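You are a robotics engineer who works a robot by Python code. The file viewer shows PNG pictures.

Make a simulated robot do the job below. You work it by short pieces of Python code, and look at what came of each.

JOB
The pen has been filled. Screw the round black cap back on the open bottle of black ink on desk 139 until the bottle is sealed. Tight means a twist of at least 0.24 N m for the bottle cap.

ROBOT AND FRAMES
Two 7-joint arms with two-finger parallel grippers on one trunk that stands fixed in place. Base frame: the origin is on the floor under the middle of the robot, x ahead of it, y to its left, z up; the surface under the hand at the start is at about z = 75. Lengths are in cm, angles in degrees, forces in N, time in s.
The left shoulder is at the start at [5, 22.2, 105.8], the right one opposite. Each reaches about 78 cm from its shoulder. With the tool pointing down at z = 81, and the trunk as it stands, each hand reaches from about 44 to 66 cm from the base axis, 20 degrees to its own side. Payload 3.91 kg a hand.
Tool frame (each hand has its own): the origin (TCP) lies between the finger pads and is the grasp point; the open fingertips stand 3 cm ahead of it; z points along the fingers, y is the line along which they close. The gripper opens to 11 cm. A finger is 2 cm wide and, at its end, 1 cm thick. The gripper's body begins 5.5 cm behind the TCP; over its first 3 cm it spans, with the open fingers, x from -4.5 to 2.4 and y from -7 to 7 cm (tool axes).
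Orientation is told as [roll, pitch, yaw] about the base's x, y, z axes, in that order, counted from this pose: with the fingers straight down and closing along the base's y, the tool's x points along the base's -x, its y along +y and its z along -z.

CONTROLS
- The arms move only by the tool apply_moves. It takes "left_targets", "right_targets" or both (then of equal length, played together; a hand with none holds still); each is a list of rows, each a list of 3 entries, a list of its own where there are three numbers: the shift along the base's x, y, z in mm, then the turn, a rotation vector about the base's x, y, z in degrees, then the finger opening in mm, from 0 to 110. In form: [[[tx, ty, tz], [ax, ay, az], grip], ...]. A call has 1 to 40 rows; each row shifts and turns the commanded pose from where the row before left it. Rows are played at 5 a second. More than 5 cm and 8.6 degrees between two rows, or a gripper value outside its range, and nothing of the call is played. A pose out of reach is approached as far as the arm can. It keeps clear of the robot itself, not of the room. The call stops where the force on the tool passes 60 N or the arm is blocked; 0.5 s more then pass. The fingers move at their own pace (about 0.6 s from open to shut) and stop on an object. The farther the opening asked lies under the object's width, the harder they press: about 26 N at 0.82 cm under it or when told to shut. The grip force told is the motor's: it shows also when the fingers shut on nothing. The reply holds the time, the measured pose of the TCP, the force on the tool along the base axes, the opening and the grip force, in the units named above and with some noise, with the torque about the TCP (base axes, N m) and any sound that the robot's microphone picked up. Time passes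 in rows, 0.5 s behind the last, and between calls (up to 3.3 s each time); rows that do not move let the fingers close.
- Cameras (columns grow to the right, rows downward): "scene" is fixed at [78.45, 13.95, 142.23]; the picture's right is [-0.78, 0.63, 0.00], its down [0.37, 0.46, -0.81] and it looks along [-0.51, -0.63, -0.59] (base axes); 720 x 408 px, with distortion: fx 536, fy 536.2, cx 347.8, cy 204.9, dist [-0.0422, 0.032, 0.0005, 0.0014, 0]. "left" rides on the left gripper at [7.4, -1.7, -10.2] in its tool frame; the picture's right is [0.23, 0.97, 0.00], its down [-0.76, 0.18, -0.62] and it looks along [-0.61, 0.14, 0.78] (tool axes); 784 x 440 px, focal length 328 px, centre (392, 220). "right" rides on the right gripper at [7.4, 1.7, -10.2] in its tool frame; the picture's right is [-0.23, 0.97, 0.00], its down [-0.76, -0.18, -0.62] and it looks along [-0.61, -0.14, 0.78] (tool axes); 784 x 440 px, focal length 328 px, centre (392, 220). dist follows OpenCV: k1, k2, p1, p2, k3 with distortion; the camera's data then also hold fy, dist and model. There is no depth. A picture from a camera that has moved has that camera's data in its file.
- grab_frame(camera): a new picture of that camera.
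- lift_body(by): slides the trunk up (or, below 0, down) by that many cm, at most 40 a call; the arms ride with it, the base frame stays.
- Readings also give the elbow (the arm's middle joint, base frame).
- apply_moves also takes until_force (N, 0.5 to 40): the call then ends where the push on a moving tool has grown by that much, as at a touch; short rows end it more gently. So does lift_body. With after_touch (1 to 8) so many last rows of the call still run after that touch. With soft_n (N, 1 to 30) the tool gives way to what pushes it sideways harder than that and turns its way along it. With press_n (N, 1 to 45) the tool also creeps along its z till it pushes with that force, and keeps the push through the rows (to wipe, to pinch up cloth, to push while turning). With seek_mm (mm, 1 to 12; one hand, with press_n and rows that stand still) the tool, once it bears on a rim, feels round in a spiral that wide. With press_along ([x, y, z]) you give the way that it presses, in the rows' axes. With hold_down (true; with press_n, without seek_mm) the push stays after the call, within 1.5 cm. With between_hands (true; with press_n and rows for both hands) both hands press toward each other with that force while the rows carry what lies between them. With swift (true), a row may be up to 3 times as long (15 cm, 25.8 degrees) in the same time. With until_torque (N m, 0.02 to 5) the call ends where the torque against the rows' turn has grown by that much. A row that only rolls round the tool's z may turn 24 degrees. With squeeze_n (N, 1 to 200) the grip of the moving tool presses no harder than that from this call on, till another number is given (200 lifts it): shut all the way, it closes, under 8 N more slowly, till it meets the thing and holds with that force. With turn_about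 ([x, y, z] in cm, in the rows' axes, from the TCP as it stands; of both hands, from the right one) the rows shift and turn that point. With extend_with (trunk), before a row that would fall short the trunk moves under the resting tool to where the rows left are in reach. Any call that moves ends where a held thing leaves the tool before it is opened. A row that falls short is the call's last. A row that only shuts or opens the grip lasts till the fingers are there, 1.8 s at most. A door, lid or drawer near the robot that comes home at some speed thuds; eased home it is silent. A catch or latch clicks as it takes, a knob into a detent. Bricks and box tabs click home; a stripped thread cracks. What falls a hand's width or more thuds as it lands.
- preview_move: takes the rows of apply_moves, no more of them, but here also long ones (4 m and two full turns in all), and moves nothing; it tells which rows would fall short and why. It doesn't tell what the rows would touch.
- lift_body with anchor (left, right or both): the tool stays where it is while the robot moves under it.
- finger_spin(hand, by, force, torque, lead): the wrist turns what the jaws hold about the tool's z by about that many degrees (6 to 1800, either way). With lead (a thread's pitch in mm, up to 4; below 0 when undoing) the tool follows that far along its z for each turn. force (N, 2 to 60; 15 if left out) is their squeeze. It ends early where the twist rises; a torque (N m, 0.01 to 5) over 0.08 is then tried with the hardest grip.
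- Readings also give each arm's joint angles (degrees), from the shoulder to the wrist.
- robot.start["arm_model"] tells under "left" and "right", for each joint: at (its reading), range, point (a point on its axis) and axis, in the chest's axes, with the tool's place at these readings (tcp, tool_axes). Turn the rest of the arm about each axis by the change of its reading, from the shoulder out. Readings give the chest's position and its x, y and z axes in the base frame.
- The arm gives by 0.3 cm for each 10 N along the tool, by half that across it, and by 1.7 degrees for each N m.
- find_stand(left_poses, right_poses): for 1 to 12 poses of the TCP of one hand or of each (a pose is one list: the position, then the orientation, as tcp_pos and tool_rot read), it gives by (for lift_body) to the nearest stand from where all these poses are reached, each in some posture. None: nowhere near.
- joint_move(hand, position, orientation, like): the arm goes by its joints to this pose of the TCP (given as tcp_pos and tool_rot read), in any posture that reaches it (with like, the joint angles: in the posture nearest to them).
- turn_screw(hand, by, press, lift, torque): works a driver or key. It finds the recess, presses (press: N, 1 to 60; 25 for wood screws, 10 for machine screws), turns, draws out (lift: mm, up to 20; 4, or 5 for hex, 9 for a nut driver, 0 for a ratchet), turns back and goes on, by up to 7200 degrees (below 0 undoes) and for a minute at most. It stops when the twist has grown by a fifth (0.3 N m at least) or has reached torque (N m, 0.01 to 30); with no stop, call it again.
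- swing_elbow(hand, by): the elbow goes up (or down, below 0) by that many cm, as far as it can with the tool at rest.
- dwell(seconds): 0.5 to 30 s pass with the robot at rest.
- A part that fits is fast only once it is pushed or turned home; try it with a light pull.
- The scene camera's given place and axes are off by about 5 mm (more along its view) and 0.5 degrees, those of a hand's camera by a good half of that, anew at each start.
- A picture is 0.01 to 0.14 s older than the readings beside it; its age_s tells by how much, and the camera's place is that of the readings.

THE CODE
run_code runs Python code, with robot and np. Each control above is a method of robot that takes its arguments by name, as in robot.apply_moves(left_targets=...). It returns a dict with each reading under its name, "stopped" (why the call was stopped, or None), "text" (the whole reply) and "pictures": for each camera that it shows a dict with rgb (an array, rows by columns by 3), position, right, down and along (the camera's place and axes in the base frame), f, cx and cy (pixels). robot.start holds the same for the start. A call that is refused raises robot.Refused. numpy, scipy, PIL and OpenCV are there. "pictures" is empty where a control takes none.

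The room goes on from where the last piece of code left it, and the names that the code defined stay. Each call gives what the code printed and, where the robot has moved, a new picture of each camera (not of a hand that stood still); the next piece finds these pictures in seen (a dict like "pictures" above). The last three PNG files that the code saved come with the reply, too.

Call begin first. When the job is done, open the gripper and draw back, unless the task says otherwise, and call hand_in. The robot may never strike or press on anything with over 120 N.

Request:
begin()

```text
The code runs in /workdir/runs/start0.
t: 0.0
left_tcp_pos: [40.05, -4.39, 100.68]
left_tool_rot: [-0.1, -0.1, 0.0]
left_force: [-0.2, 0.6, 0.2]
left_torque: [0.01, -0.01, 0.0]
left_grip_width: 11.0
left_finger_force: 0.1
left_joint angles: [99.8, 4.6, -75.7, 84.1, 98.6, -105.9, 82.0]
left_elbow: [34.13, 22.98, 111.56]
right_tcp_pos: [28.96, -33.91, 103.16]
right_tool_rot: [0.1, -0.1, -0.1]
right_force: [0.5, 0.5, 0.6]
right_torque: [-0.01, 0.0, -0.02]
right_grip_width: 11.0
right_finger_force: 0.0
right_joint angles: [6.9, 110.0, 18.1, 123.5, -59.1, 98.6, -142.1]
right_elbow: [5.59, -49.87, 116.95]
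trunk travel left (down, up): [-30.0, 18.2]
chest position: [-0.03, 0.07, 105.74]
chest axes: [[1.0, 0.0, 0.0], [0.0, 1.0, 0.0], [0.0, 0.0, 1.0]]
at 0 s; pictures: scene, right, left
```

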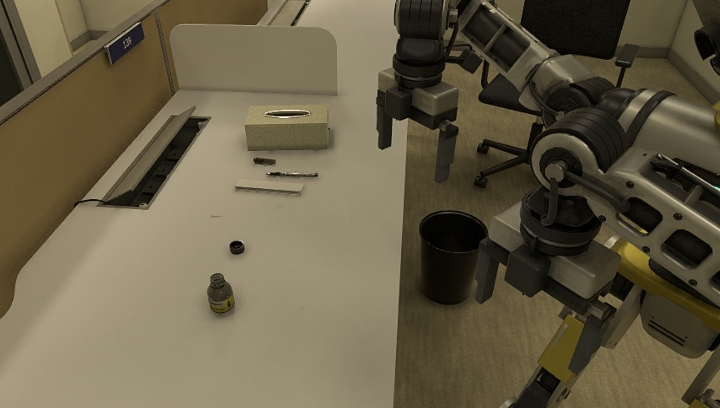

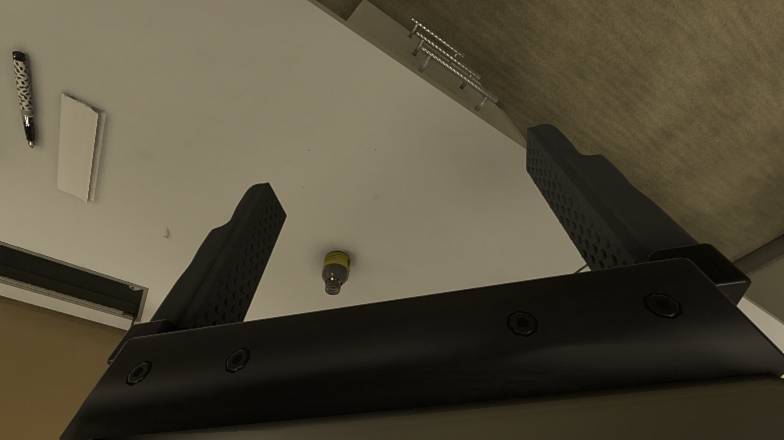

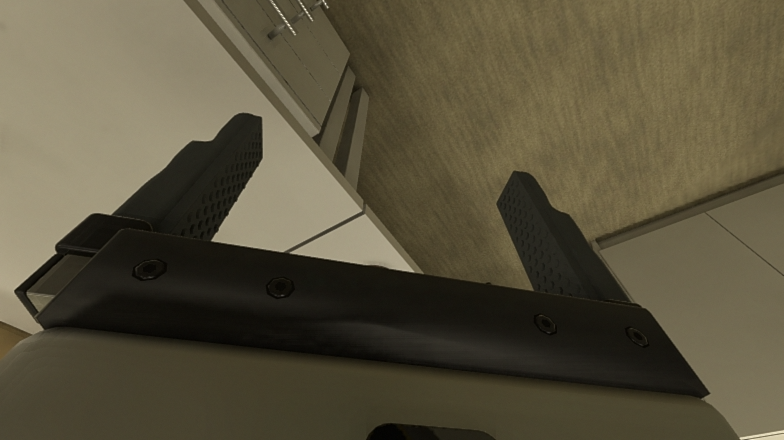

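```python
from PIL import Image
import cv2
S=robot.start
print(S.keys())
for k,p in S['pictures'].items():
    print(k,{a:(b if a!='rgb' else b.shape) for a,b in p.items()})
print(S['arm_model'])
def crop(p,box,s,name):
    im=Image.fromarray(p['rgb']).crop(box)
    im=im.resize((im.width*s,im.height*s),Image.LANCZOS); im.save(name)
crop(S['pictures']['scene'],(180,200,300,330),7,'a.png')
crop(S['pictures']['scene'],(80,0,400,220),3,'b.png')
```

```text
dict_keys(['stopped', 'text', 't', 'left_tcp_pos', 'left_tool_rot', 'left_force', 'left_torque', 'left_grip_width', 'left_finger_force', 'left_joint angles', 'left_elbow', 'right_tcp_pos', 'right_tool_rot', 'right_force', 'right_torque', 'right_grip_width', 'right_finger_force', 'right_joint angles', 'right_elbow', 'trunk travel left (down, up)', 'chest position', 'chest axes', 'pictures', 'arm_model'])
scene {'position': array([ 78.45,  13.95, 142.23]), 'right': array([-0.7767,  0.6298,  0.    ]), 'down': array([ 0.3725,  0.4595, -0.8063]), 'along': array([-0.5078, -0.6263, -0.5915]), 'f': 536.0, 'cx': 347.8, 'cy': 204.9, 'fy': 536.2, 'dist': array([-0.0422,  0.032 ,  0.0005,  0.0014,  0.    ]), 'model': 'radial', 'age_s': 0.065, 'rgb': (408, 720, 3)}
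right {'position': array([ 21.53, -32.26, 113.34]), 'right': array([ 2.282e-01,  9.736e-01, -2.000e-04]), 'down': array([ 0.7613, -0.1783,  0.6235]), 'along': array([ 0.607 , -0.1424, -0.7819]), 'f': 327.8, 'cx': 392.0, 'cy': 220.0, 'age_s': 0.041, 'rgb': (440, 784, 3)}
left {'position': array([ 32.66,  -6.18, 110.88]), 'right': array([-0.2277,  0.9738,  0.0016]), 'down': array([0.7622, 0.1772, 0.6226]), 'along': array([ 0.606 ,  0.1431, -0.7825]), 'f': 327.8, 'cx': 392.0, 'cy': 220.0, 'age_s': 0.042, 'rgb': (440, 784, 3)}
{'left': {'at': [99.85, 4.62, -75.66, 84.13, 98.58, -105.87, 82.0], 'range': [[-66.0, 170.0], [-23.0, 147.0], [-147.0, 147.0], [2.0, 144.0], [-164.0, 164.0], [-115.0, 115.0], [-172.0, 172.0]], 'point': [[5.0, 15.78, 0.0], [5.0, 22.22, 0.0], [13.77, 22.94, 1.52], [34.3, 22.69, 5.59], [37.48, 14.27, 8.39], [40.12, -4.38, 13.75], [40.12, -4.38, 8.25]], 'axis': [[0.0, -1.0, 0.0], [-0.171, 0.0, 0.9853], [-0.9821, -0.0805, -0.1705], [0.1853, -0.2469, -0.9512], [-0.1347, 0.9524, -0.2735], [-0.9902, -0.14, 0.0002], [0.0002, 0.0001, 1.0]], 'slides': [False, False, False, False, False, False, False], 'tcp': [40.12, -4.39, -5.25], 'tool_axes': [[-1.0, -0.0007, 0.0002], [-0.0007, 1.0, -0.0001], [-0.0002, -0.0001, -1.0]]}, 'right': {'at': [6.92, 110.05, 18.15, 123.55, -59.13, 98.6, -142.05], 'range': [[-66.0, 170.0], [-23.0, 147.0], [-147.0, 147.0], [2.0, 144.0], [-164.0, 164.0], [-115.0, 115.0], [-172.0, 172.0]], 'point': [[5.0, -15.78, 0.0], [5.0, -22.22, 0.0], [4.63, -30.61, 3.04], [5.59, -49.97, 10.94], [13.71, -45.81, 13.33], [28.97, -33.9, 16.26], [28.97, -33.9, 10.76]], 'axis': [[0.0, -1.0, 0.0], [-0.9927, 0.0, -0.1205], [-0.0413, -0.9394, 0.3403], [-0.4168, 0.3257, 0.8486], [0.7796, 0.6081, 0.1495], [-0.6151, 0.7885, -0.0001], [0.0001, 0.0, -1.0]], 'slides':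 [False, False, False, False, False, False, False], 'tcp': [28.98, -33.9, -2.74], 'tool_axes': [[-1.0, -0.0002, -0.0001], [-0.0002, 1.0, 0.0], [0.0001, 0.0, -1.0]]}}
at 0 s; pictures: a.png, b.png
```

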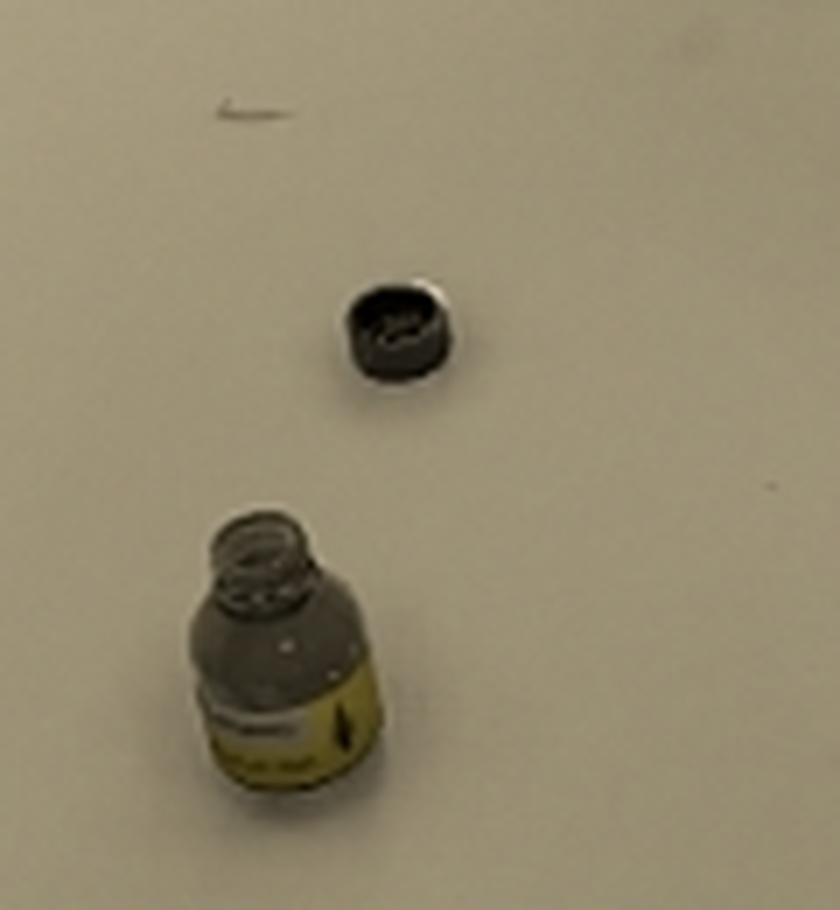

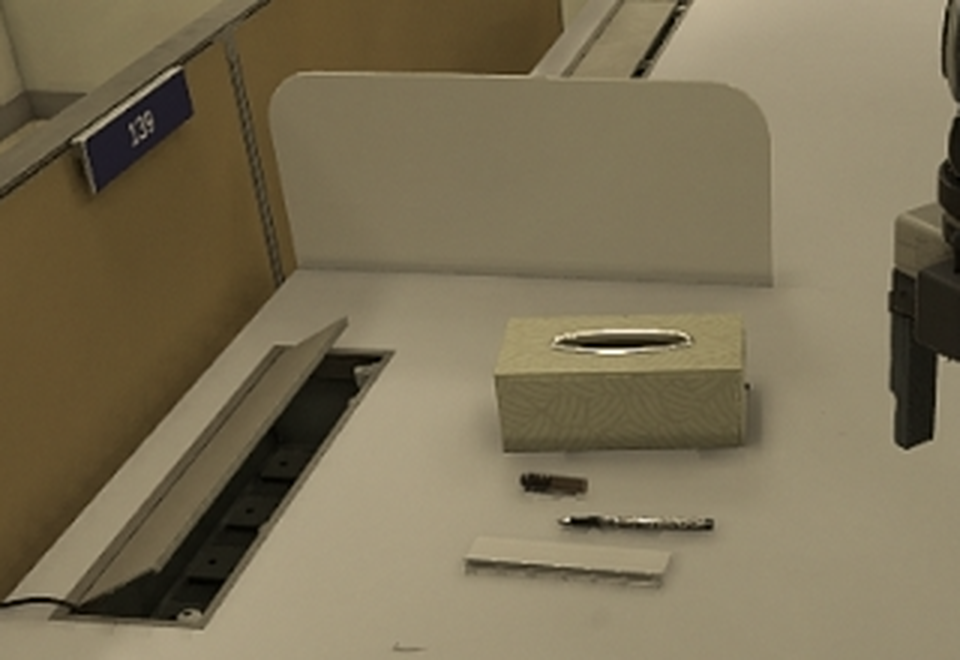

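```python
from scipy.spatial.transform import Rotation as Rot
np.set_printoptions(precision=2,suppress=True,linewidth=150)
def ray(p,u,v):
    if 'dist' in p:
        K=np.array([[p['f'],0,p['cx']],[0,p['fy'],p['cy']],[0,0,1]])
        x,y=cv2.undistortPoints(np.array([[[u,v]]],float),K,np.array(p['dist']))[0,0]
    else:
        x,y=(u-p['cx'])/p['f'],(v-p['cy'])/p['f']
    d=np.array(p['along'])+x*np.array(p['right'])+y*np.array(p['down'])
    return np.array(p['position']),d/np.linalg.norm(d)
def onz(p,u,v,z):
    o,d=ray(p,u,v); return o+d*(z-o[2])/d[2]
def proj(p,X):
    r=np.array(X)-p['position']; c=np.array([r@p['right'],r@p['down'],r@p['along']])
    if 'dist' in p:
        K=np.array([[p['f'],0,p['cx']],[0,p['fy'],p['cy']],[0,0,1]])
        return cv2.projectPoints(c[None],np.zeros(3),np.zeros(3),K,np.array(p['dist']))[0][0,0]
    return np.array([p['cx']+p['f']*c[0]/c[2],p['cy']+p['f']*c[1]/c[2]])
def tri(obs):
    A=np.zeros((3,3));b=np.zeros(3)
    for p,u,v in obs:
        o,d=ray(p,u,v);M=np.eye(3)-np.outer(d,d);A+=M;b+=M@o
    X=np.linalg.solve(A,b)
    return X,[proj(p,X)-[u,v] for p,u,v in obs]
P=S['pictures'];sc=P['scene']
print('mouth',tri([(sc,217.3,277.5),(P['right'],332.5,290)]))
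print('pen tip',tri([(sc,266.5,174),(P['right'],32,147)]))
print('pen end',tri([(sc,318,174.5),(P['right'],18,52)]))
for n,u,v in [('bottle base',222,305),('cap',237,250),('edge1',407,120),('edge2',395,400),('tissue',328,149),('tissue',248,150),('hatch',148,209),('hatch2',211,117),('part',10,310),('paper',236,190),('paper',302,193)]:
    print(n,onz(sc,u,v,75))
crop(P['right'],(290,230,390,320),8,'a.png')
```

```text
mouth (array([ 55.59, -48.49,  82.32]), [array([-3.13, -3.76]), array([ 3.84, -4.19])])
pen tip (array([ 28.72, -77.19,  76.95]), [array([-1.74, -3.47]), array([ 8.16, -3.93])])
pen end (array([ 19.98, -69.51,  76.96]), [array([-1.99, -2.93]), array([ 8.24, -4.01])])
bottle base [ 55.38 -48.4   75.  ]
cap [ 46.3  -59.26  75.  ]
edge1 [-16.2  -77.34  75.  ]
edge2 [ 45.05 -16.6   75.  ]
tissue [  9.82 -78.48  75.  ]
tissue [ 25.45 -90.59  75.  ]
hatch [ 54.44 -82.7   75.  ]
hatch2 [  24.23 -112.62   75.  ]
part [ 84.1  -69.95  75.  ]
paper [ 36.42 -77.12  75.  ]
paper [ 25.75 -66.97  75.  ]
at 0 s; pictures: a.png
```

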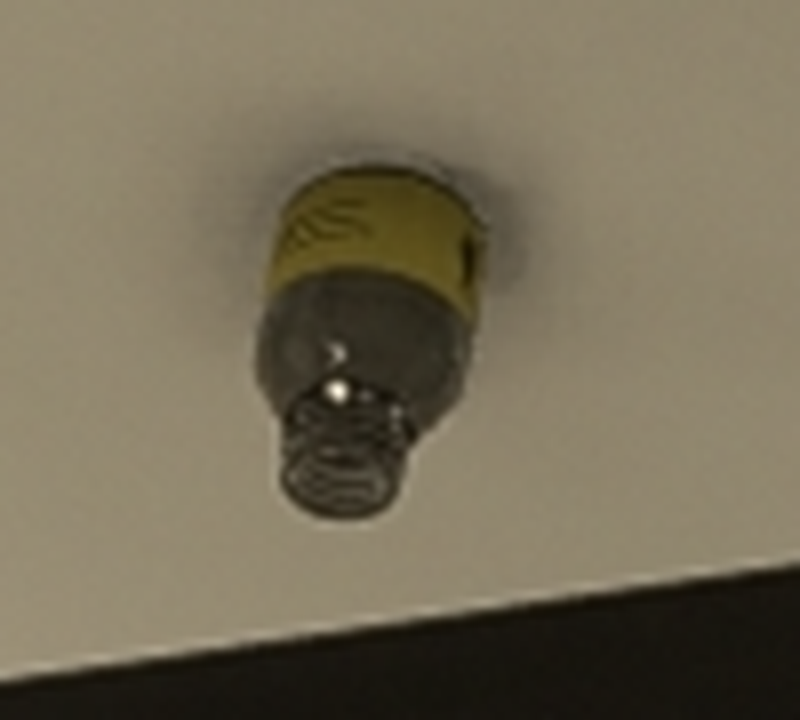

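```python
R0=np.diag([-1.,1,-1])
def RR(rpy): return Rot.from_euler('xyz',rpy,degrees=True).as_matrix()@R0
def toRPY(R): return Rot.from_matrix(R@R0.T).as_euler('xyz',degrees=True)
st=dict(S); G={'left':110,'right':110}
def pose(h): return np.array(st[h+'_tcp_pos'],float),RR(st[h+'_tool_rot'])
def upd(r,show=True):
    global st
    st.update({k:v for k,v in r.items() if k!='pictures'})
    if show:
        print('t',r.get('t'),'stopped',r.get('stopped'))
        for h in ('left','right'):
            if h+'_tcp_pos' in r:
                print(' ',h,r[h+'_tcp_pos'],r[h+'_tool_rot'],'F',r[h+'_force'],'T',r[h+'_torque'],'w',r[h+'_grip_width'],'ff',r[h+'_finger_force'],'q',r[h+'_joint angles'])
        extra=[l for l in r['text'].split('\n') if not l.startswith(('left_','right_','t:','chest','trunk travel'))]
        if extra: print('  ',extra)
    return r
def mkrows(h,p,R=None,g=None,step=2.5,ang=6,n=None,frm=None):
    p0,Ra=frm if frm is not None else pose(h)
    d=np.array(p,float)-p0
    rv=np.zeros(3) if R is None else np.degrees(Rot.from_matrix(R@Ra.T).as_rotvec())
    if n is None: n=int(max(1,np.ceil(np.linalg.norm(d)/step),np.ceil(np.linalg.norm(rv)/ang)))
    g=G[h] if g is None else g
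    return [[list(map(float,d*10/n)),list(map(float,rv/n)),float(g)] for _ in range(n)]
def go(h,p,R=None,g=None,step=2.5,ang=6,show=True,**kw):
    rows=mkrows(h,p,R,g,step,ang)
    if g is not None: G[h]=g
    for i in range(0,len(rows),40):
        r=robot.apply_moves(**{h+'_targets':rows[i:i+40]},**kw); upd(r,show)
        if r['stopped']: break
    return r
def prev(h,p,R=None,**kw):
    r=robot.preview_move(**{h+'_targets':mkrows(h,p,R,**kw)}); print(r['text']); return r
prev('right',[43,-56,90],RR([0,0,-40]))
```

```text
every row is in reach
at 0 s; pictures: scene
```

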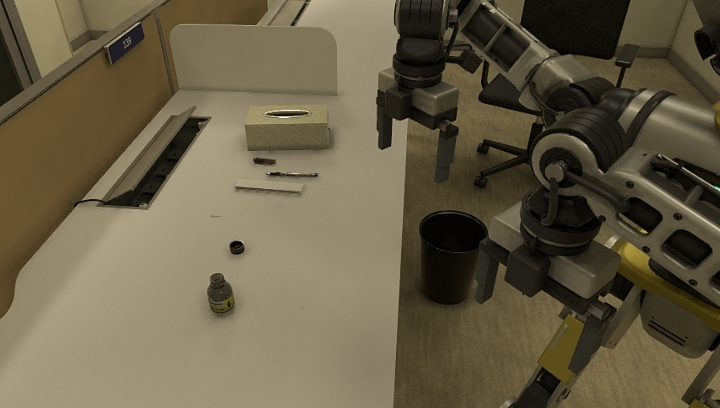

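```python
r=go('right',[43,-56,90],RR([0,0,-40]))
V1=r['pictures']
```

```text
t 2.9 stopped None
  left [40.04, -4.38, 100.69] [-0.1, -0.1, 0.0] F [-0.1, -0.6, -0.7] T [0.02, 0.01, 0.04] w 11.0 ff 0.1 q [99.9, 4.6, -75.7, 84.2, 98.6, -105.9, 82.0]
  right [43.12, -56.1, 89.85] [0.0, 0.0, -39.7] F [0.2, -0.1, 0.3] T [-0.04, -0.03, -0.01] w 11.0 ff 0.1 q [-42.3, 117.1, 19.8, 66.9, -60.8, 75.8, -152.7]
   ["right joints allow a turn about the tool's z of: [350.0, -20.0]"]
at 3 s; pictures: scene, right
```

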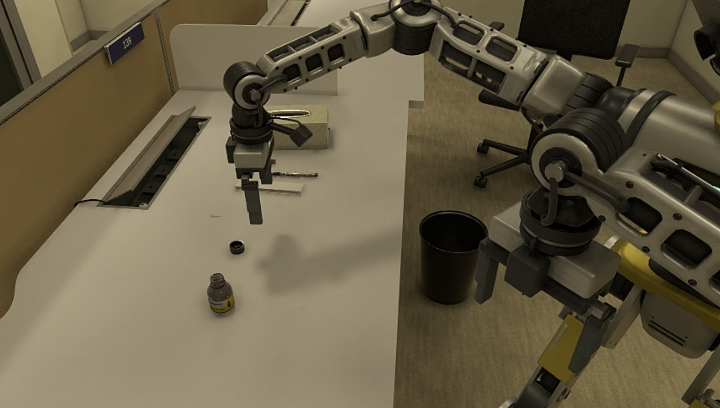

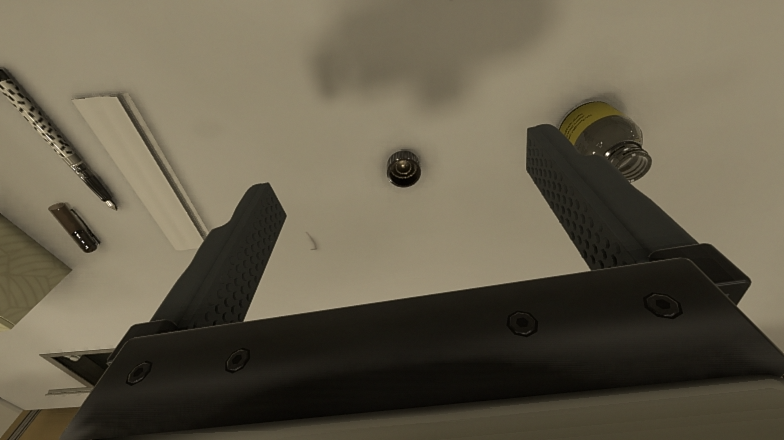

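```python
crop(V1['right'],(370,135,440,205),12,'a.png')
crop(V1['right'],(545,85,665,195),8,'b.png')
print(onz(V1['right'],403,171,76.5))
print(r['text'])
```

```text
Traceback (most recent call last):
  File "code5", line 2, in <module>
    crop(V1['right'],(370,135,440,205),12,'a.png')
         ~~^^^^^^^^^
KeyError: 'right'
at 3 s; pictures: none, as the robot has not moved
```

```python
print(V1.keys(),seen.keys())
V1=dict(seen)
crop(V1['right'],(370,135,440,205),12,'a.png')
crop(V1['right'],(545,85,665,195),8,'b.png')
print(onz(V1['right'],403,171,76.5))
print(r['text'])
```

```text
dict_keys([]) dict_keys(['scene', 'right', 'left'])
[ 47.42 -60.48  76.5 ]
t: 2.9
left_tcp_pos: [40.04, -4.38, 100.69]
left_tool_rot: [-0.1, -0.1, 0.0]
left_force: [-0.1, -0.6, -0.7]
left_torque: [0.02, 0.01, 0.04]
left_grip_width: 11.0
left_finger_force: 0.1
left_joint angles: [99.9, 4.6, -75.7, 84.2, 98.6, -105.9, 82.0]
left_elbow: [34.13, 22.98, 111.56]
right_tcp_pos: [43.12, -56.1, 89.85]
right_tool_rot: [0.0, 0.0, -39.7]
right_force: [0.2, -0.1, 0.3]
right_torque: [-0.04, -0.03, -0.01]
right_grip_width: 11.0
right_finger_force: 0.1
right_joint angles: [-42.3, 117.1, 19.8, 66.9, -60.8, 75.8, -152.7]
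right_elbow: [15.86, -48.36, 115.07]
right joints allow a turn about the tool's z of: [350.0, -20.0]
trunk travel left (down, up): [-30.0, 18.2]
chest position: [-0.04, 0.08, 105.74]
chest axes: [[1.0, 0.0, 0.0001], [0.0, 1.0, -0.0001], [-0.0001, 0.0001, 1.0]]
at 3 s; pictures: a.png, b.png
```

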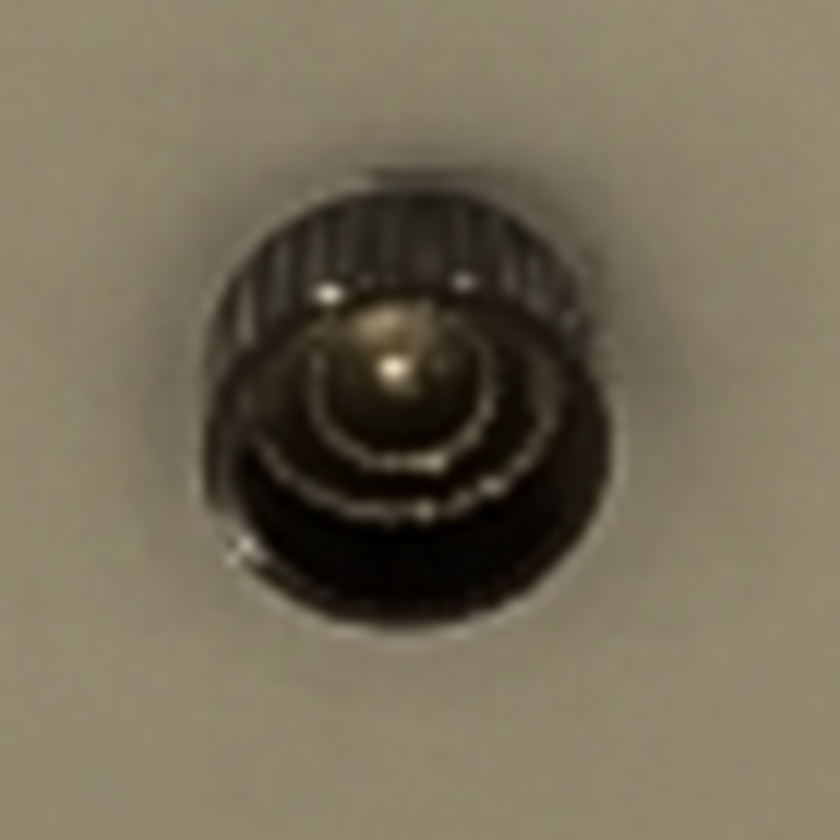

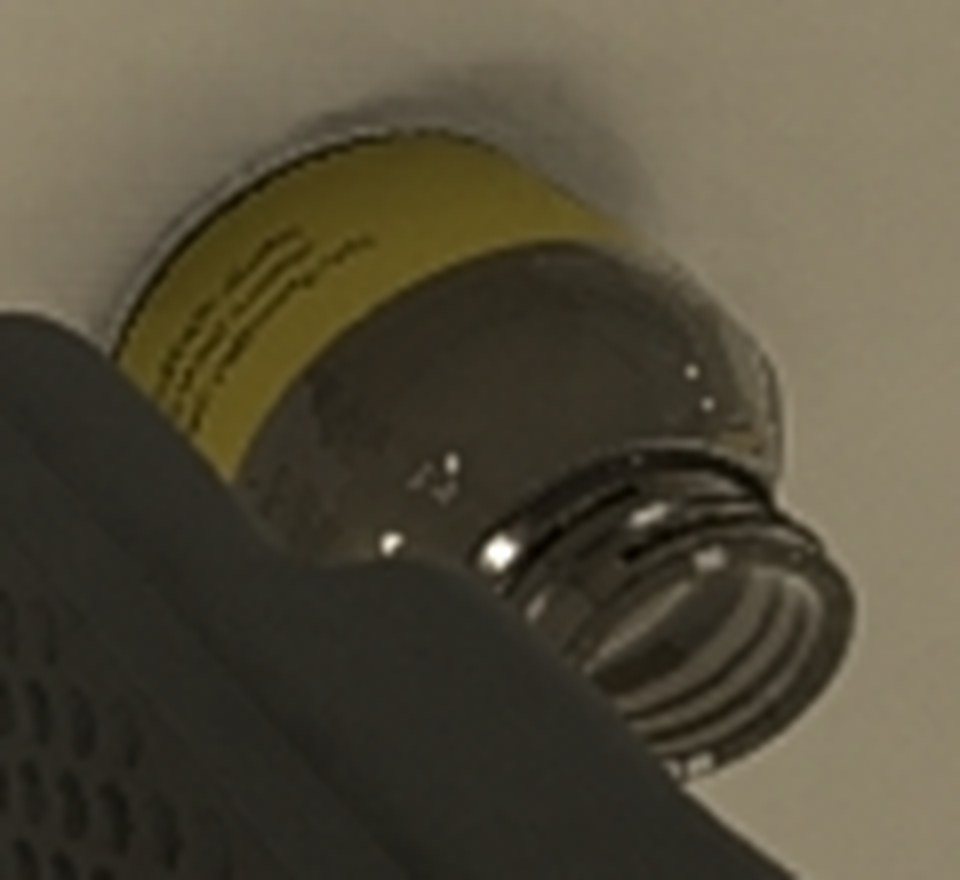

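```python
def grab(c):
    r=robot.grab_frame(camera=c)
    return r['pictures'][c] if 'pictures' in r else r
r=go('right',[51,-46,91],RR([0,0,-35]))
V2=grab('right'); Image.fromarray(V2['rgb']).save('v2.png')
print({k:v for k,v in V2.items() if k!='rgb'})
r=go('right',[46,-58,90],RR([0,0,-60]),show=False)
r=go('right',[46.3,-59,83],RR([0,0,-75]))
V3=grab('right')
```

```text
t 4.6 stopped None
  left [40.03, -4.4, 100.69] [-0.1, -0.1, 0.0] F [0.2, -0.5, -0.3] T [0.02, 0.05, 0.0] w 11.0 ff 0.0 q [99.9, 4.6, -75.7, 84.1, 98.6, -105.9, 82.0]
  right [51.06, -45.81, 90.84] [-0.3, 0.0, -35.6] F [0.0, 0.0, -0.4] T [0.0, 0.02, -0.03] w 11.0 ff 0.0 q [-54.1, 133.6, 28.0, 63.3, -52.1, 74.1, -146.5]
   ["right joints allow a turn about the tool's z of: [330.0, -30.0]"]
{'position': array([ 46.09, -40.15, 101.25]), 'right': array([ 0.75,  0.66, -0.01]), 'down': array([ 0.52, -0.59,  0.62]), 'along': array([ 0.41, -0.47, -0.78]), 'f': 327.8, 'cx': 392.0, 'cy': 220.0, 'age_s': 0.028}
t 7.5 stopped None
  left [40.04, -4.39, 100.66] [-0.1, -0.1, 0.0] F [0.3, -0.5, -0.5] T [0.0, -0.01, 0.03] w 11.0 ff 0.0 q [99.6, 4.7, -75.8, 84.4, 98.4, -105.6, 82.1]
  right [46.55, -58.9, 82.72] [-0.1, -0.2, -75.2] F [0.5, -0.5, 0.3] T [-0.04, 0.0, -0.03] w 11.0 ff 0.0 q [-67.4, 127.0, 19.9, 45.7, -41.1, 67.3, -131.2]
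   ["right joints allow a turn about the tool's z of: [320.0, -40.0]"]
at 7 s; pictures: scene, right, v2.png
```

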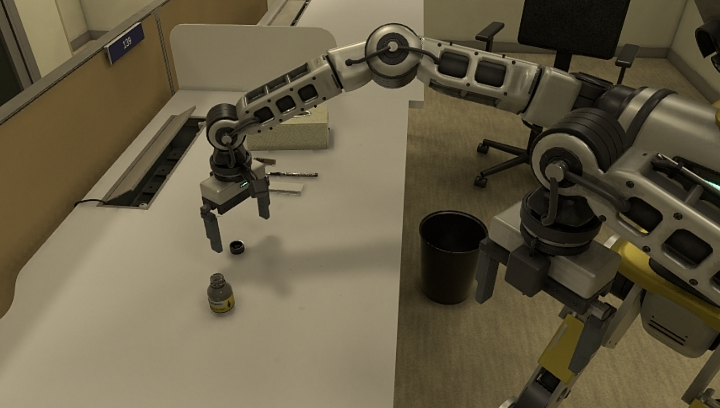

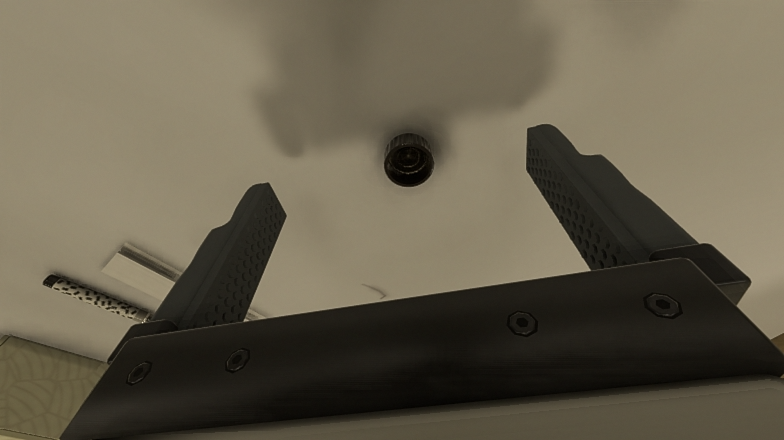

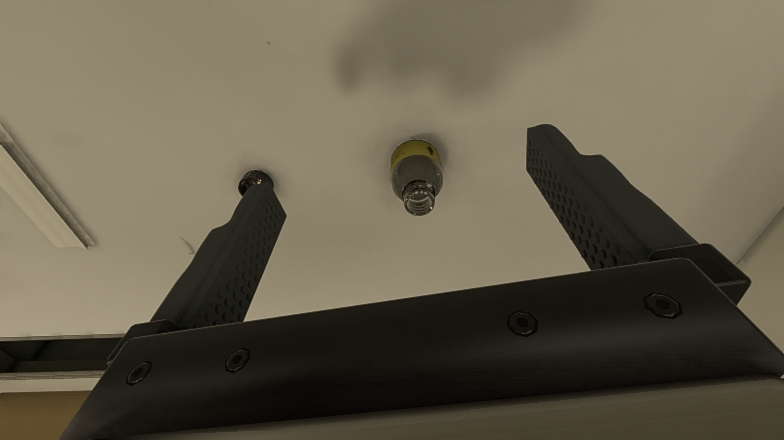

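```python
upd(robot.dwell(seconds=1))
V3=grab('right')
def cropg(p,box,s,name,gam=0.6):
    a=(255*(p['rgb']/255.)**gam).astype(np.uint8)
    im=Image.fromarray(a).crop(box)
    im=im.resize((im.width*s,im.height*s),Image.BICUBIC); im.save(name)
cropg(V3,(374,125,444,195),12,'a.png')
cropg(V2,(370,128,465,223),9,'b.png')
```

```text
t 8.5 stopped None
  left [40.05, -4.38, 100.68] [-0.1, -0.1, 0.1] F [-0.1, -1.1, 0.2] T [-0.02, 0.01, -0.01] w 11.0 ff 0.1 q [99.6, 4.7, -75.8, 84.4, 98.4, -105.6, 82.1]
  right [46.57, -58.87, 82.75] [-0.2, -0.3, -75.1] F [-0.2, 0.0, 1.3] T [0.01, 0.04, -0.01] w 11.0 ff 0.0 q [-67.4, 127.0, 19.9, 45.7, -41.1, 67.3, -131.3]
at 8 s; pictures: scene, a.png, b.png
```

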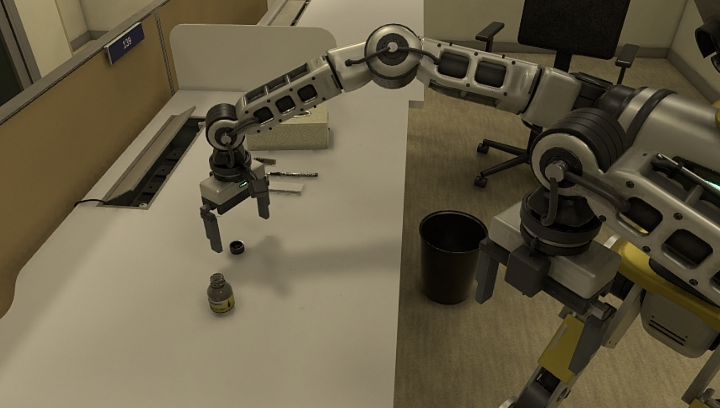

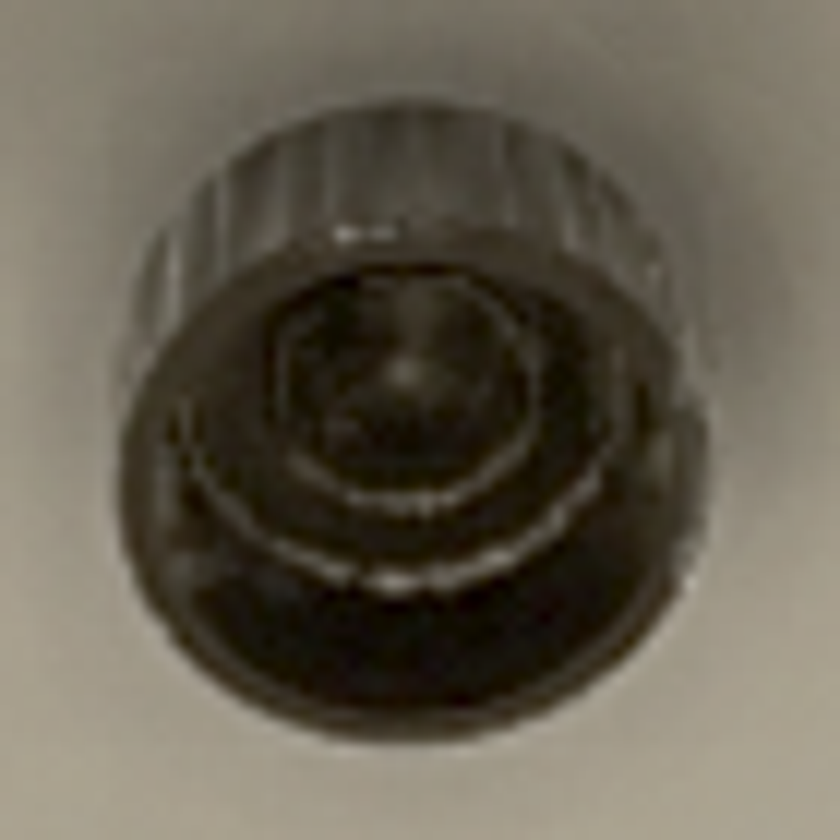

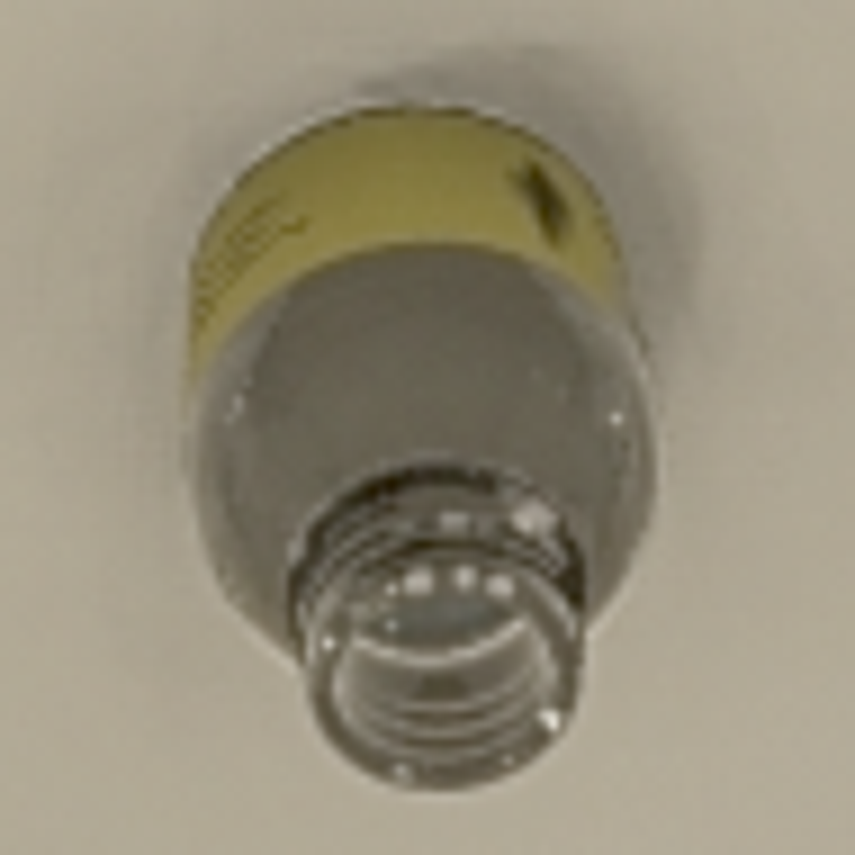

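```python
from scipy.optimize import least_squares
def px(org,s,pts): return [(org[0]+x/s-0.5,org[1]+y/s-0.5) for x,y in pts]
def cres(p,pts,c,rad,ax=np.array([0,0,1.])):
    out=[]
    for u,v in pts:
        o,d=ray(p,u,v); t=((np.array(c)-o)@ax)/(d@ax); X=o+t*d
        out.append((np.linalg.norm(X-c)-rad)/t*p['f'])
    return out
c3=px((374,125),12,[(118,490),(712,480),(415,742),(410,222),(200,668),(630,660),(210,298)])
c3b=px((374,125),12,[(408,100),(215,175),(600,170)])
c1=px((370,135),12,[(205,450),(613,450),(408,626),(405,285),(555,575)])
c1b=px((370,135),12,[(408,188),(270,245),(540,240)])
def f(x):
    return cres(V3,c3,x[:3],x[3])+cres(V1['right'],c1,x[:3],x[3])+cres(V3,c3b,x[:3]-[0,0,x[4]],x[3])+cres(V1['right'],c1b,x[:3]-[0,0,x[4]],x[3])
s=least_squares(f,[47.4,-60.4,76.5,1.45,1.6]);print('cap',s.x,s.fun)
m2=px((370,128),9,[(305,672),(580,672),(440,792),(440,555),(345,755),(540,755)])
m1=px((545,85),8,[(856,610),(800,535),(740,530),(650,570),(590,640),(800,715),(700,775)])
m0=px((290,230),8,[(282,478),(402,478),(342,520)])
def f(x): return cres(V2,m2,x[:3],x[3])+cres(V1['right'],m1,x[:3],x[3])+cres(P['right'],m0,x[:3],x[3])
s2=least_squares(f,[55.5,-48.5,82,1.1]);print('mouth',s2.x,s2.fun)
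print(tri([(V3,374,287),(V1['right'],308,233)]))
```

```text
cap [ 47.25 -60.2   77.32   1.34   1.23] [ 0.13  0.06 -0.3   0.09 -0.04  0.13  0.22  0.45  0.03 -0.17 -0.75  0.19  0.24  0.02 -0.11  0.14 -0.2  -0.36]
mouth [ 56.36 -49.18  82.3    1.09] [-0.18  0.04  0.41  1.2  -0.59  0.33 -0.8  -0.18  0.51  0.14 -1.19 -0.32  0.32  1.27 -1.15  0.24]
(array([ 45.07, -73.13,  74.72]), [array([-2.02, -3.09]), array([0.4, 3. ])])
at 8 s; pictures: none, as the robot has not moved
```

```python
CMD={h:pose(h) for h in ('left','right')}
def sync(h): CMD[h]=pose(h)
def go(h,p,R=None,g=None,step=2.5,ang=6,show=True,settle=1,**kw):
    rows=mkrows(h,p,R,g,step,ang,frm=CMD[h])
    if g is not None: G[h]=g
    rows+= [[[0,0,0],[0,0,0],float(G[h])]]*settle
    for i in range(0,len(rows),40):
        r=robot.apply_moves(**{h+'_targets':rows[i:i+40]},**kw); upd(r,show)
        if r['stopped']: sync(h); return r
    CMD[h]=(np.array(p,float),CMD[h][1] if R is None else R)
    return r
r=go('right',[46.5,-59.5,85],RR([0,0,-140]))
V4=grab('right')
r=go('right',[46.5,-59.5,85],RR([0,0,-210]))
V5=grab('right')
for V,n in((V4,'a.png'),(V5,'b.png')):
    u,v=proj(V,[47.4,-60.4,76.3]).round().astype(int);print(u-35,v-35)
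    cropg(V,(u-35,v-35,u+35,v+35),12,n)
Image.fromarray(V4['rgb']).save('c.png')
```

```text
t 11.1 stopped None
  left [40.05, -4.38, 100.68] [-0.1, -0.1, 0.0] F [0.4, 0.1, -0.3] T [0.0, -0.01, -0.01] w 11.0 ff 0.0 q [99.6, 4.7, -75.8, 84.4, 98.4, -105.6, 82.1]
  right [46.32, -59.56, 84.97] [0.0, -0.2, -139.9] F [-0.3, -0.3, 1.0] T [-0.02, 0.05, -0.01] w 11.0 ff 0.1 q [-63.6, 130.1, 10.3, 44.3, -32.3, 68.5, -70.2]
   ["right joints allow a turn about the tool's z of: [260.0, -100.0]"]
t 13.8 stopped None
  left [40.04, -4.39, 100.68] [-0.1, -0.1, 0.0] F [-0.2, -0.3, 0.1] T [-0.01, 0.0, -0.01] w 11.0 ff 0.0 q [99.6, 4.7, -75.8, 84.4, 98.4, -105.6, 82.1]
  right [46.4, -59.54, 85.0] [-0.2, -0.2, 150.0] F [0.2, -0.2, 0.2] T [0.02, -0.01, -0.03] w 11.0 ff 0.1 q [-63.5, 133.8, 0.4, 43.5, -20.7, 67.3, -4.5]
   ["right joints allow a turn about the tool's z of: [190.0, -170.0]"]
377 77
353 62
at 14 s; pictures: scene, right, a.png, b.png, c.png
```

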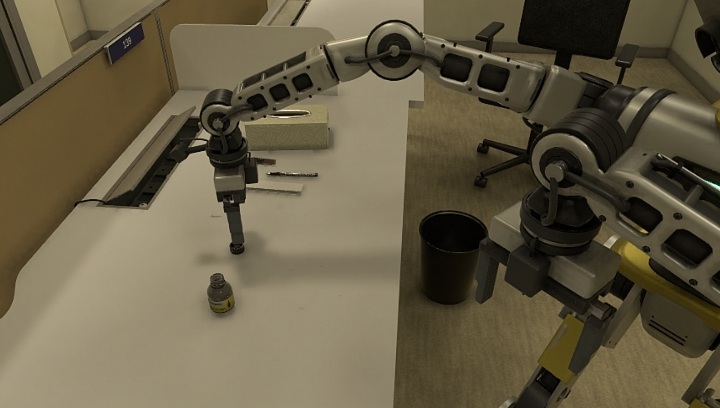

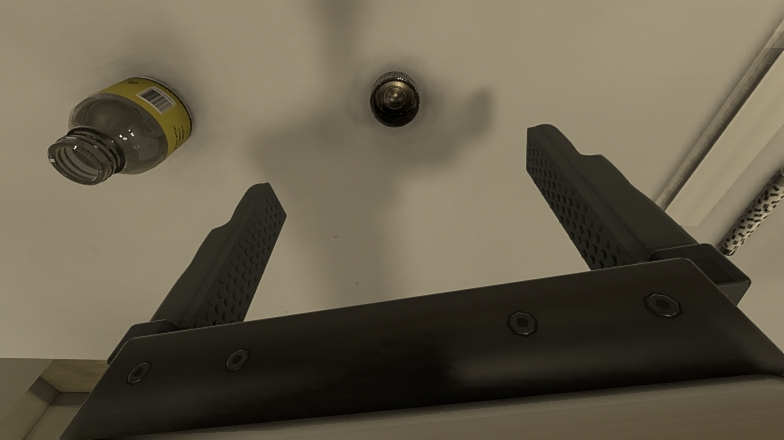

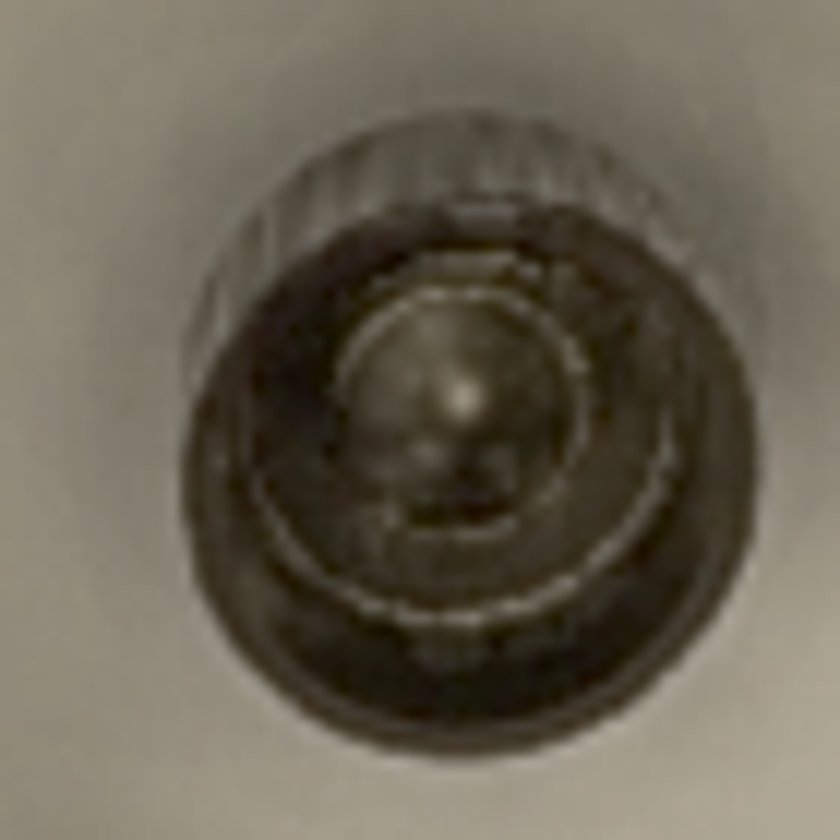

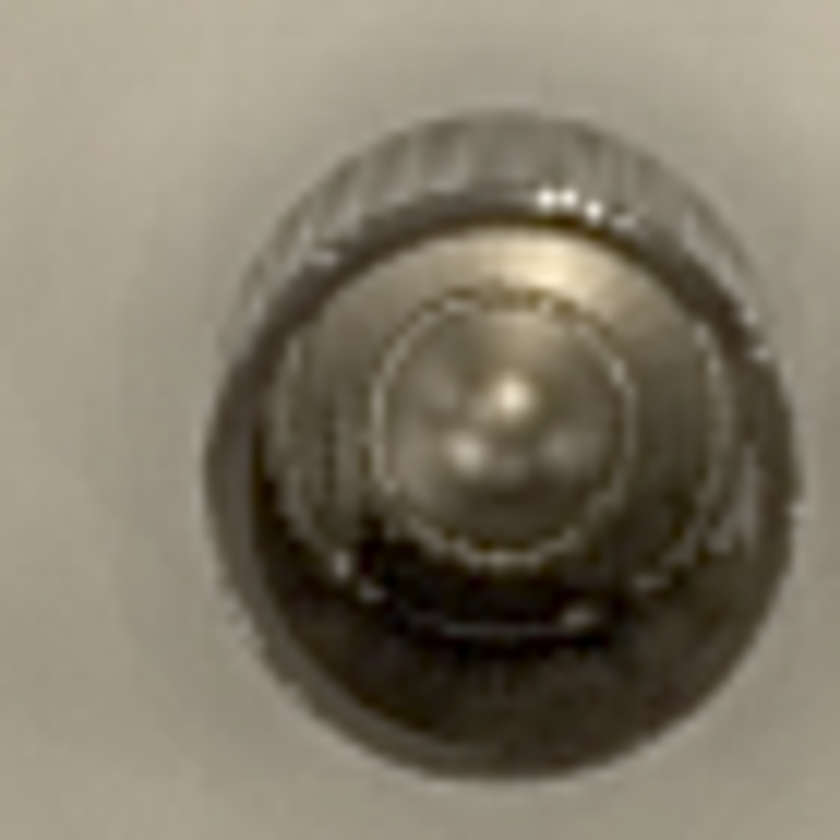

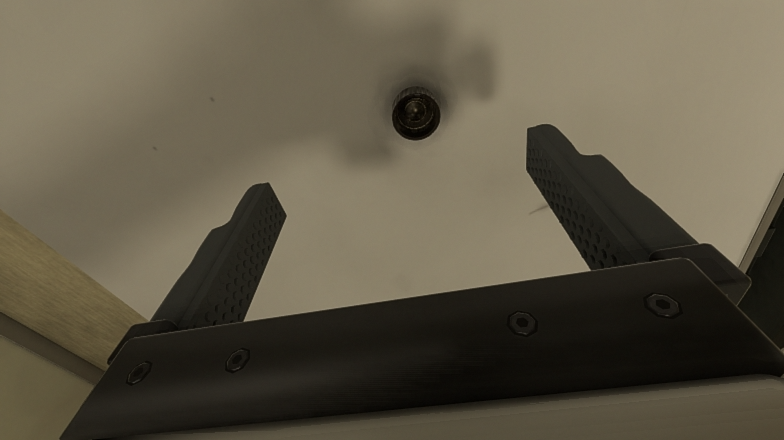

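```python
cropg(V5,(40,65,200,195),7,'a.png')
c4=px((377,77),12,[(182,480),(760,470),(465,757),(480,197),(270,682),(670,675)])
c4b=px((377,77),12,[(470,108),(290,170)])
c5=px((353,62),12,[(203,480),(802,490),(505,780),(505,182),(290,695),(715,695)])
c5b=px((353,62),12,[(500,108),(320,178)])
capobs=[(V3,c3,c3b),(V1['right'],c1,c1b),(V4,c4,c4b),(V5,c5,c5b)]
def f(x):
    o=[]
    for V,a,b in capobs: o+=cres(V,a,x[:3],x[3])+cres(V,b,x[:3]-[0,0,x[4]],x[3])
    return o
s=least_squares(f,[47.4,-60.4,76.5,1.45,1.6]);print('cap',s.x,s.fun)
```

```text
cap [ 47.26 -60.5   76.87   1.38   1.23] [-0.35  0.35 -1.12  0.69 -0.92 -0.17  0.38  1.05  0.36  0.68 -2.1   2.09  0.   -1.2   1.83 -0.1  -2.05  0.91 -2.23  2.43 -1.56  1.5  -3.12  0.91
  1.92  0.31 -3.6   3.96  2.07 -1.46 -0.9   4.25 -1.49 -3.65]
at 14 s; pictures: a.png
```

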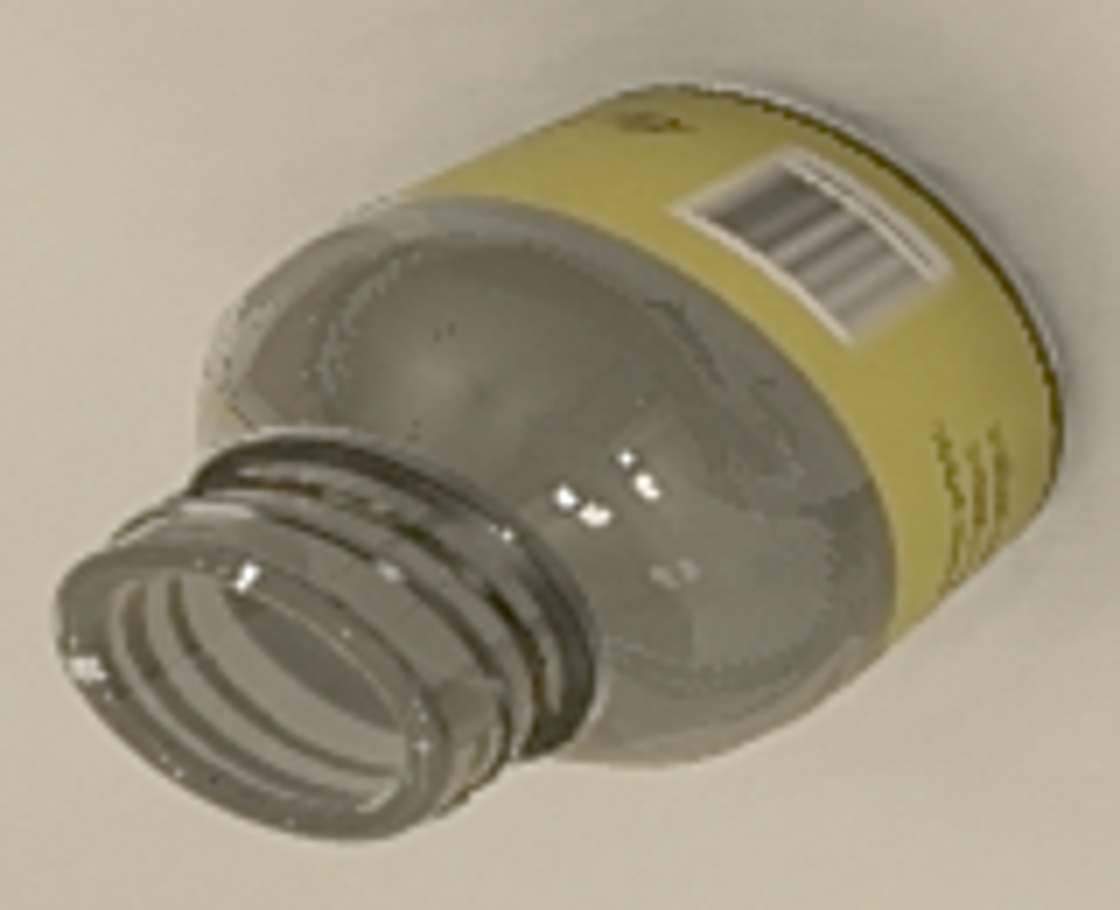

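```python
def corr(p,e):
    A=np.array([p['right'],p['down'],p['along']]).T
    A2=A@Rot.from_rotvec(np.radians(e[3:6])).as_matrix()
    q=dict(p);q['position']=p['position']+A@e[:3];q['right'],q['down'],q['along']=A2.T
    return q
m5=px((40,65),7,[(55,610),(100,553),(170,535),(300,575),(400,660),(452,750),(425,815),(350,842),(220,808),(110,715)])
lt5=px((40,65),7,[(440,195),(560,208),(700,272),(810,372),(875,480),(893,600)])
lb5=px((40,65),7,[(670,88),(780,105),(900,175),(1000,275),(1058,400)])
lt2=px((370,128),9,[(425,240),(300,268),(550,265),(220,350)])
lb2=px((370,128),9,[(410,105),(280,145),(540,145)])
lt1=px((545,85),8,[(560,240),(450,260),(330,335),(245,450)])
lb1=px((545,85),8,[(420,128),(300,160),(190,240),(120,345)])
def f(x):
    e=x[:6];cap=x[6:9];rc,hc=x[9:11];m=x[11:14];rm,rb,zt,zb=x[14:18]
    o=list(e[:3]/0.2*.6)+list(e[3:]/0.3*.6)
    for V,a,b in capobs:
        V=corr(V,e);o+=cres(V,a,cap,rc)+cres(V,b,cap-[0,0,hc],rc)
    for V,a in ((V2,m2),(V1['right'],m1),(P['right'],m0),(V5,m5)): o+=cres(corr(V,e),a,m,rm)
    for V,a,b in ((V2,lt2,lb2),(V1['right'],lt1,lb1),(V5,lt5,lb5)):
        V=corr(V,e);o+=cres(V,a,np.array([m[0],m[1],zt]),rb)+cres(V,b,np.array([m[0],m[1],zb]),rb)
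    return o
s=least_squares(f,[0]*6+[47.4,-60.4,76.5,1.45,1.3,56.4,-49.2,82,1.1,2,78,75.3],loss='soft_l1')
x=s.x;print('e',x[:6],'cap',x[6:11],'mouth',x[11:15],'body r, label z',x[15:]);print(np.std(s.fun),s.fun)
print('sd',np.sqrt(np.diag(np.linalg.inv(s.jac.T@s.jac)))*.6)
ER=x[:6].copy()
p,R=pose('right')
for t in ([1,5.5,3],[-1,5.5,3],[1,-5.5,3],[-1,-5.5,3]): print(t,proj(V5,p+R@t),proj(corr(V5,ER),p+R@t))
cropg(V5,(230,170,310,250),8,'a.png');cropg(V5,(505,110,585,190),8,'b.png')
```

```text
e [-0.14  0.12  0.11  0.46 -0.05 -0.21] cap [ 47.18 -60.44  76.8    1.38   1.22] mouth [ 56.24 -49.29  82.12   1.1 ] body r, label z [ 2.06 78.61 76.02]
0.7835637122267641 [-0.41  0.35  0.33  0.92 -0.11 -0.42  1.24 -1.29 -0.04 -0.55  1.04 -0.62  0.56  0.12  0.74 -1.06 -0.29  0.27  0.08 -1.66  0.63 -0.42 -0.96 -0.51
 -0.55  1.04 -2.43  2.11 -2.5  -0.74  2.71  1.9  -0.24  0.7   0.38 -0.35  0.21  0.92 -0.18 -0.46 -0.32 -0.02  0.62  0.64 -0.44  0.47 -0.48  0.03
  0.53 -0.1  -1.6  -0.31  0.03  1.15 -0.93 -0.69 -0.09 -0.87 -0.07  0.45 -0.12  0.39 -0.13  0.56  0.9  -0.45 -0.5   0.07  0.09 -0.61  0.04  0.09
 -0.23 -0.44  0.13  0.19  0.03  0.44  0.   -0.17  0.19  0.01  0.2   0.49  0.05 -0.38 -0.16  0.5   0.43 -0.4  -0.3   0.17]
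sd [0.05 0.14 0.17 0.11 0.11 0.09 0.02 0.02 0.22 0.01 0.07 0.02 0.03 0.22 0.01 0.04 0.23 0.23]
[1, 5.5, 3] [509.68 120.45] [514.4  120.12]
[-1, 5.5, 3] [510.11 162.16] [514.46 162.29]
[1, -5.5, 3] [266.98 172.74] [269.74 172.14]
[-1, -5.5, 3] [285.26 206.64] [287.75 206.48]
at 14 s; pictures: a.png, b.png
```

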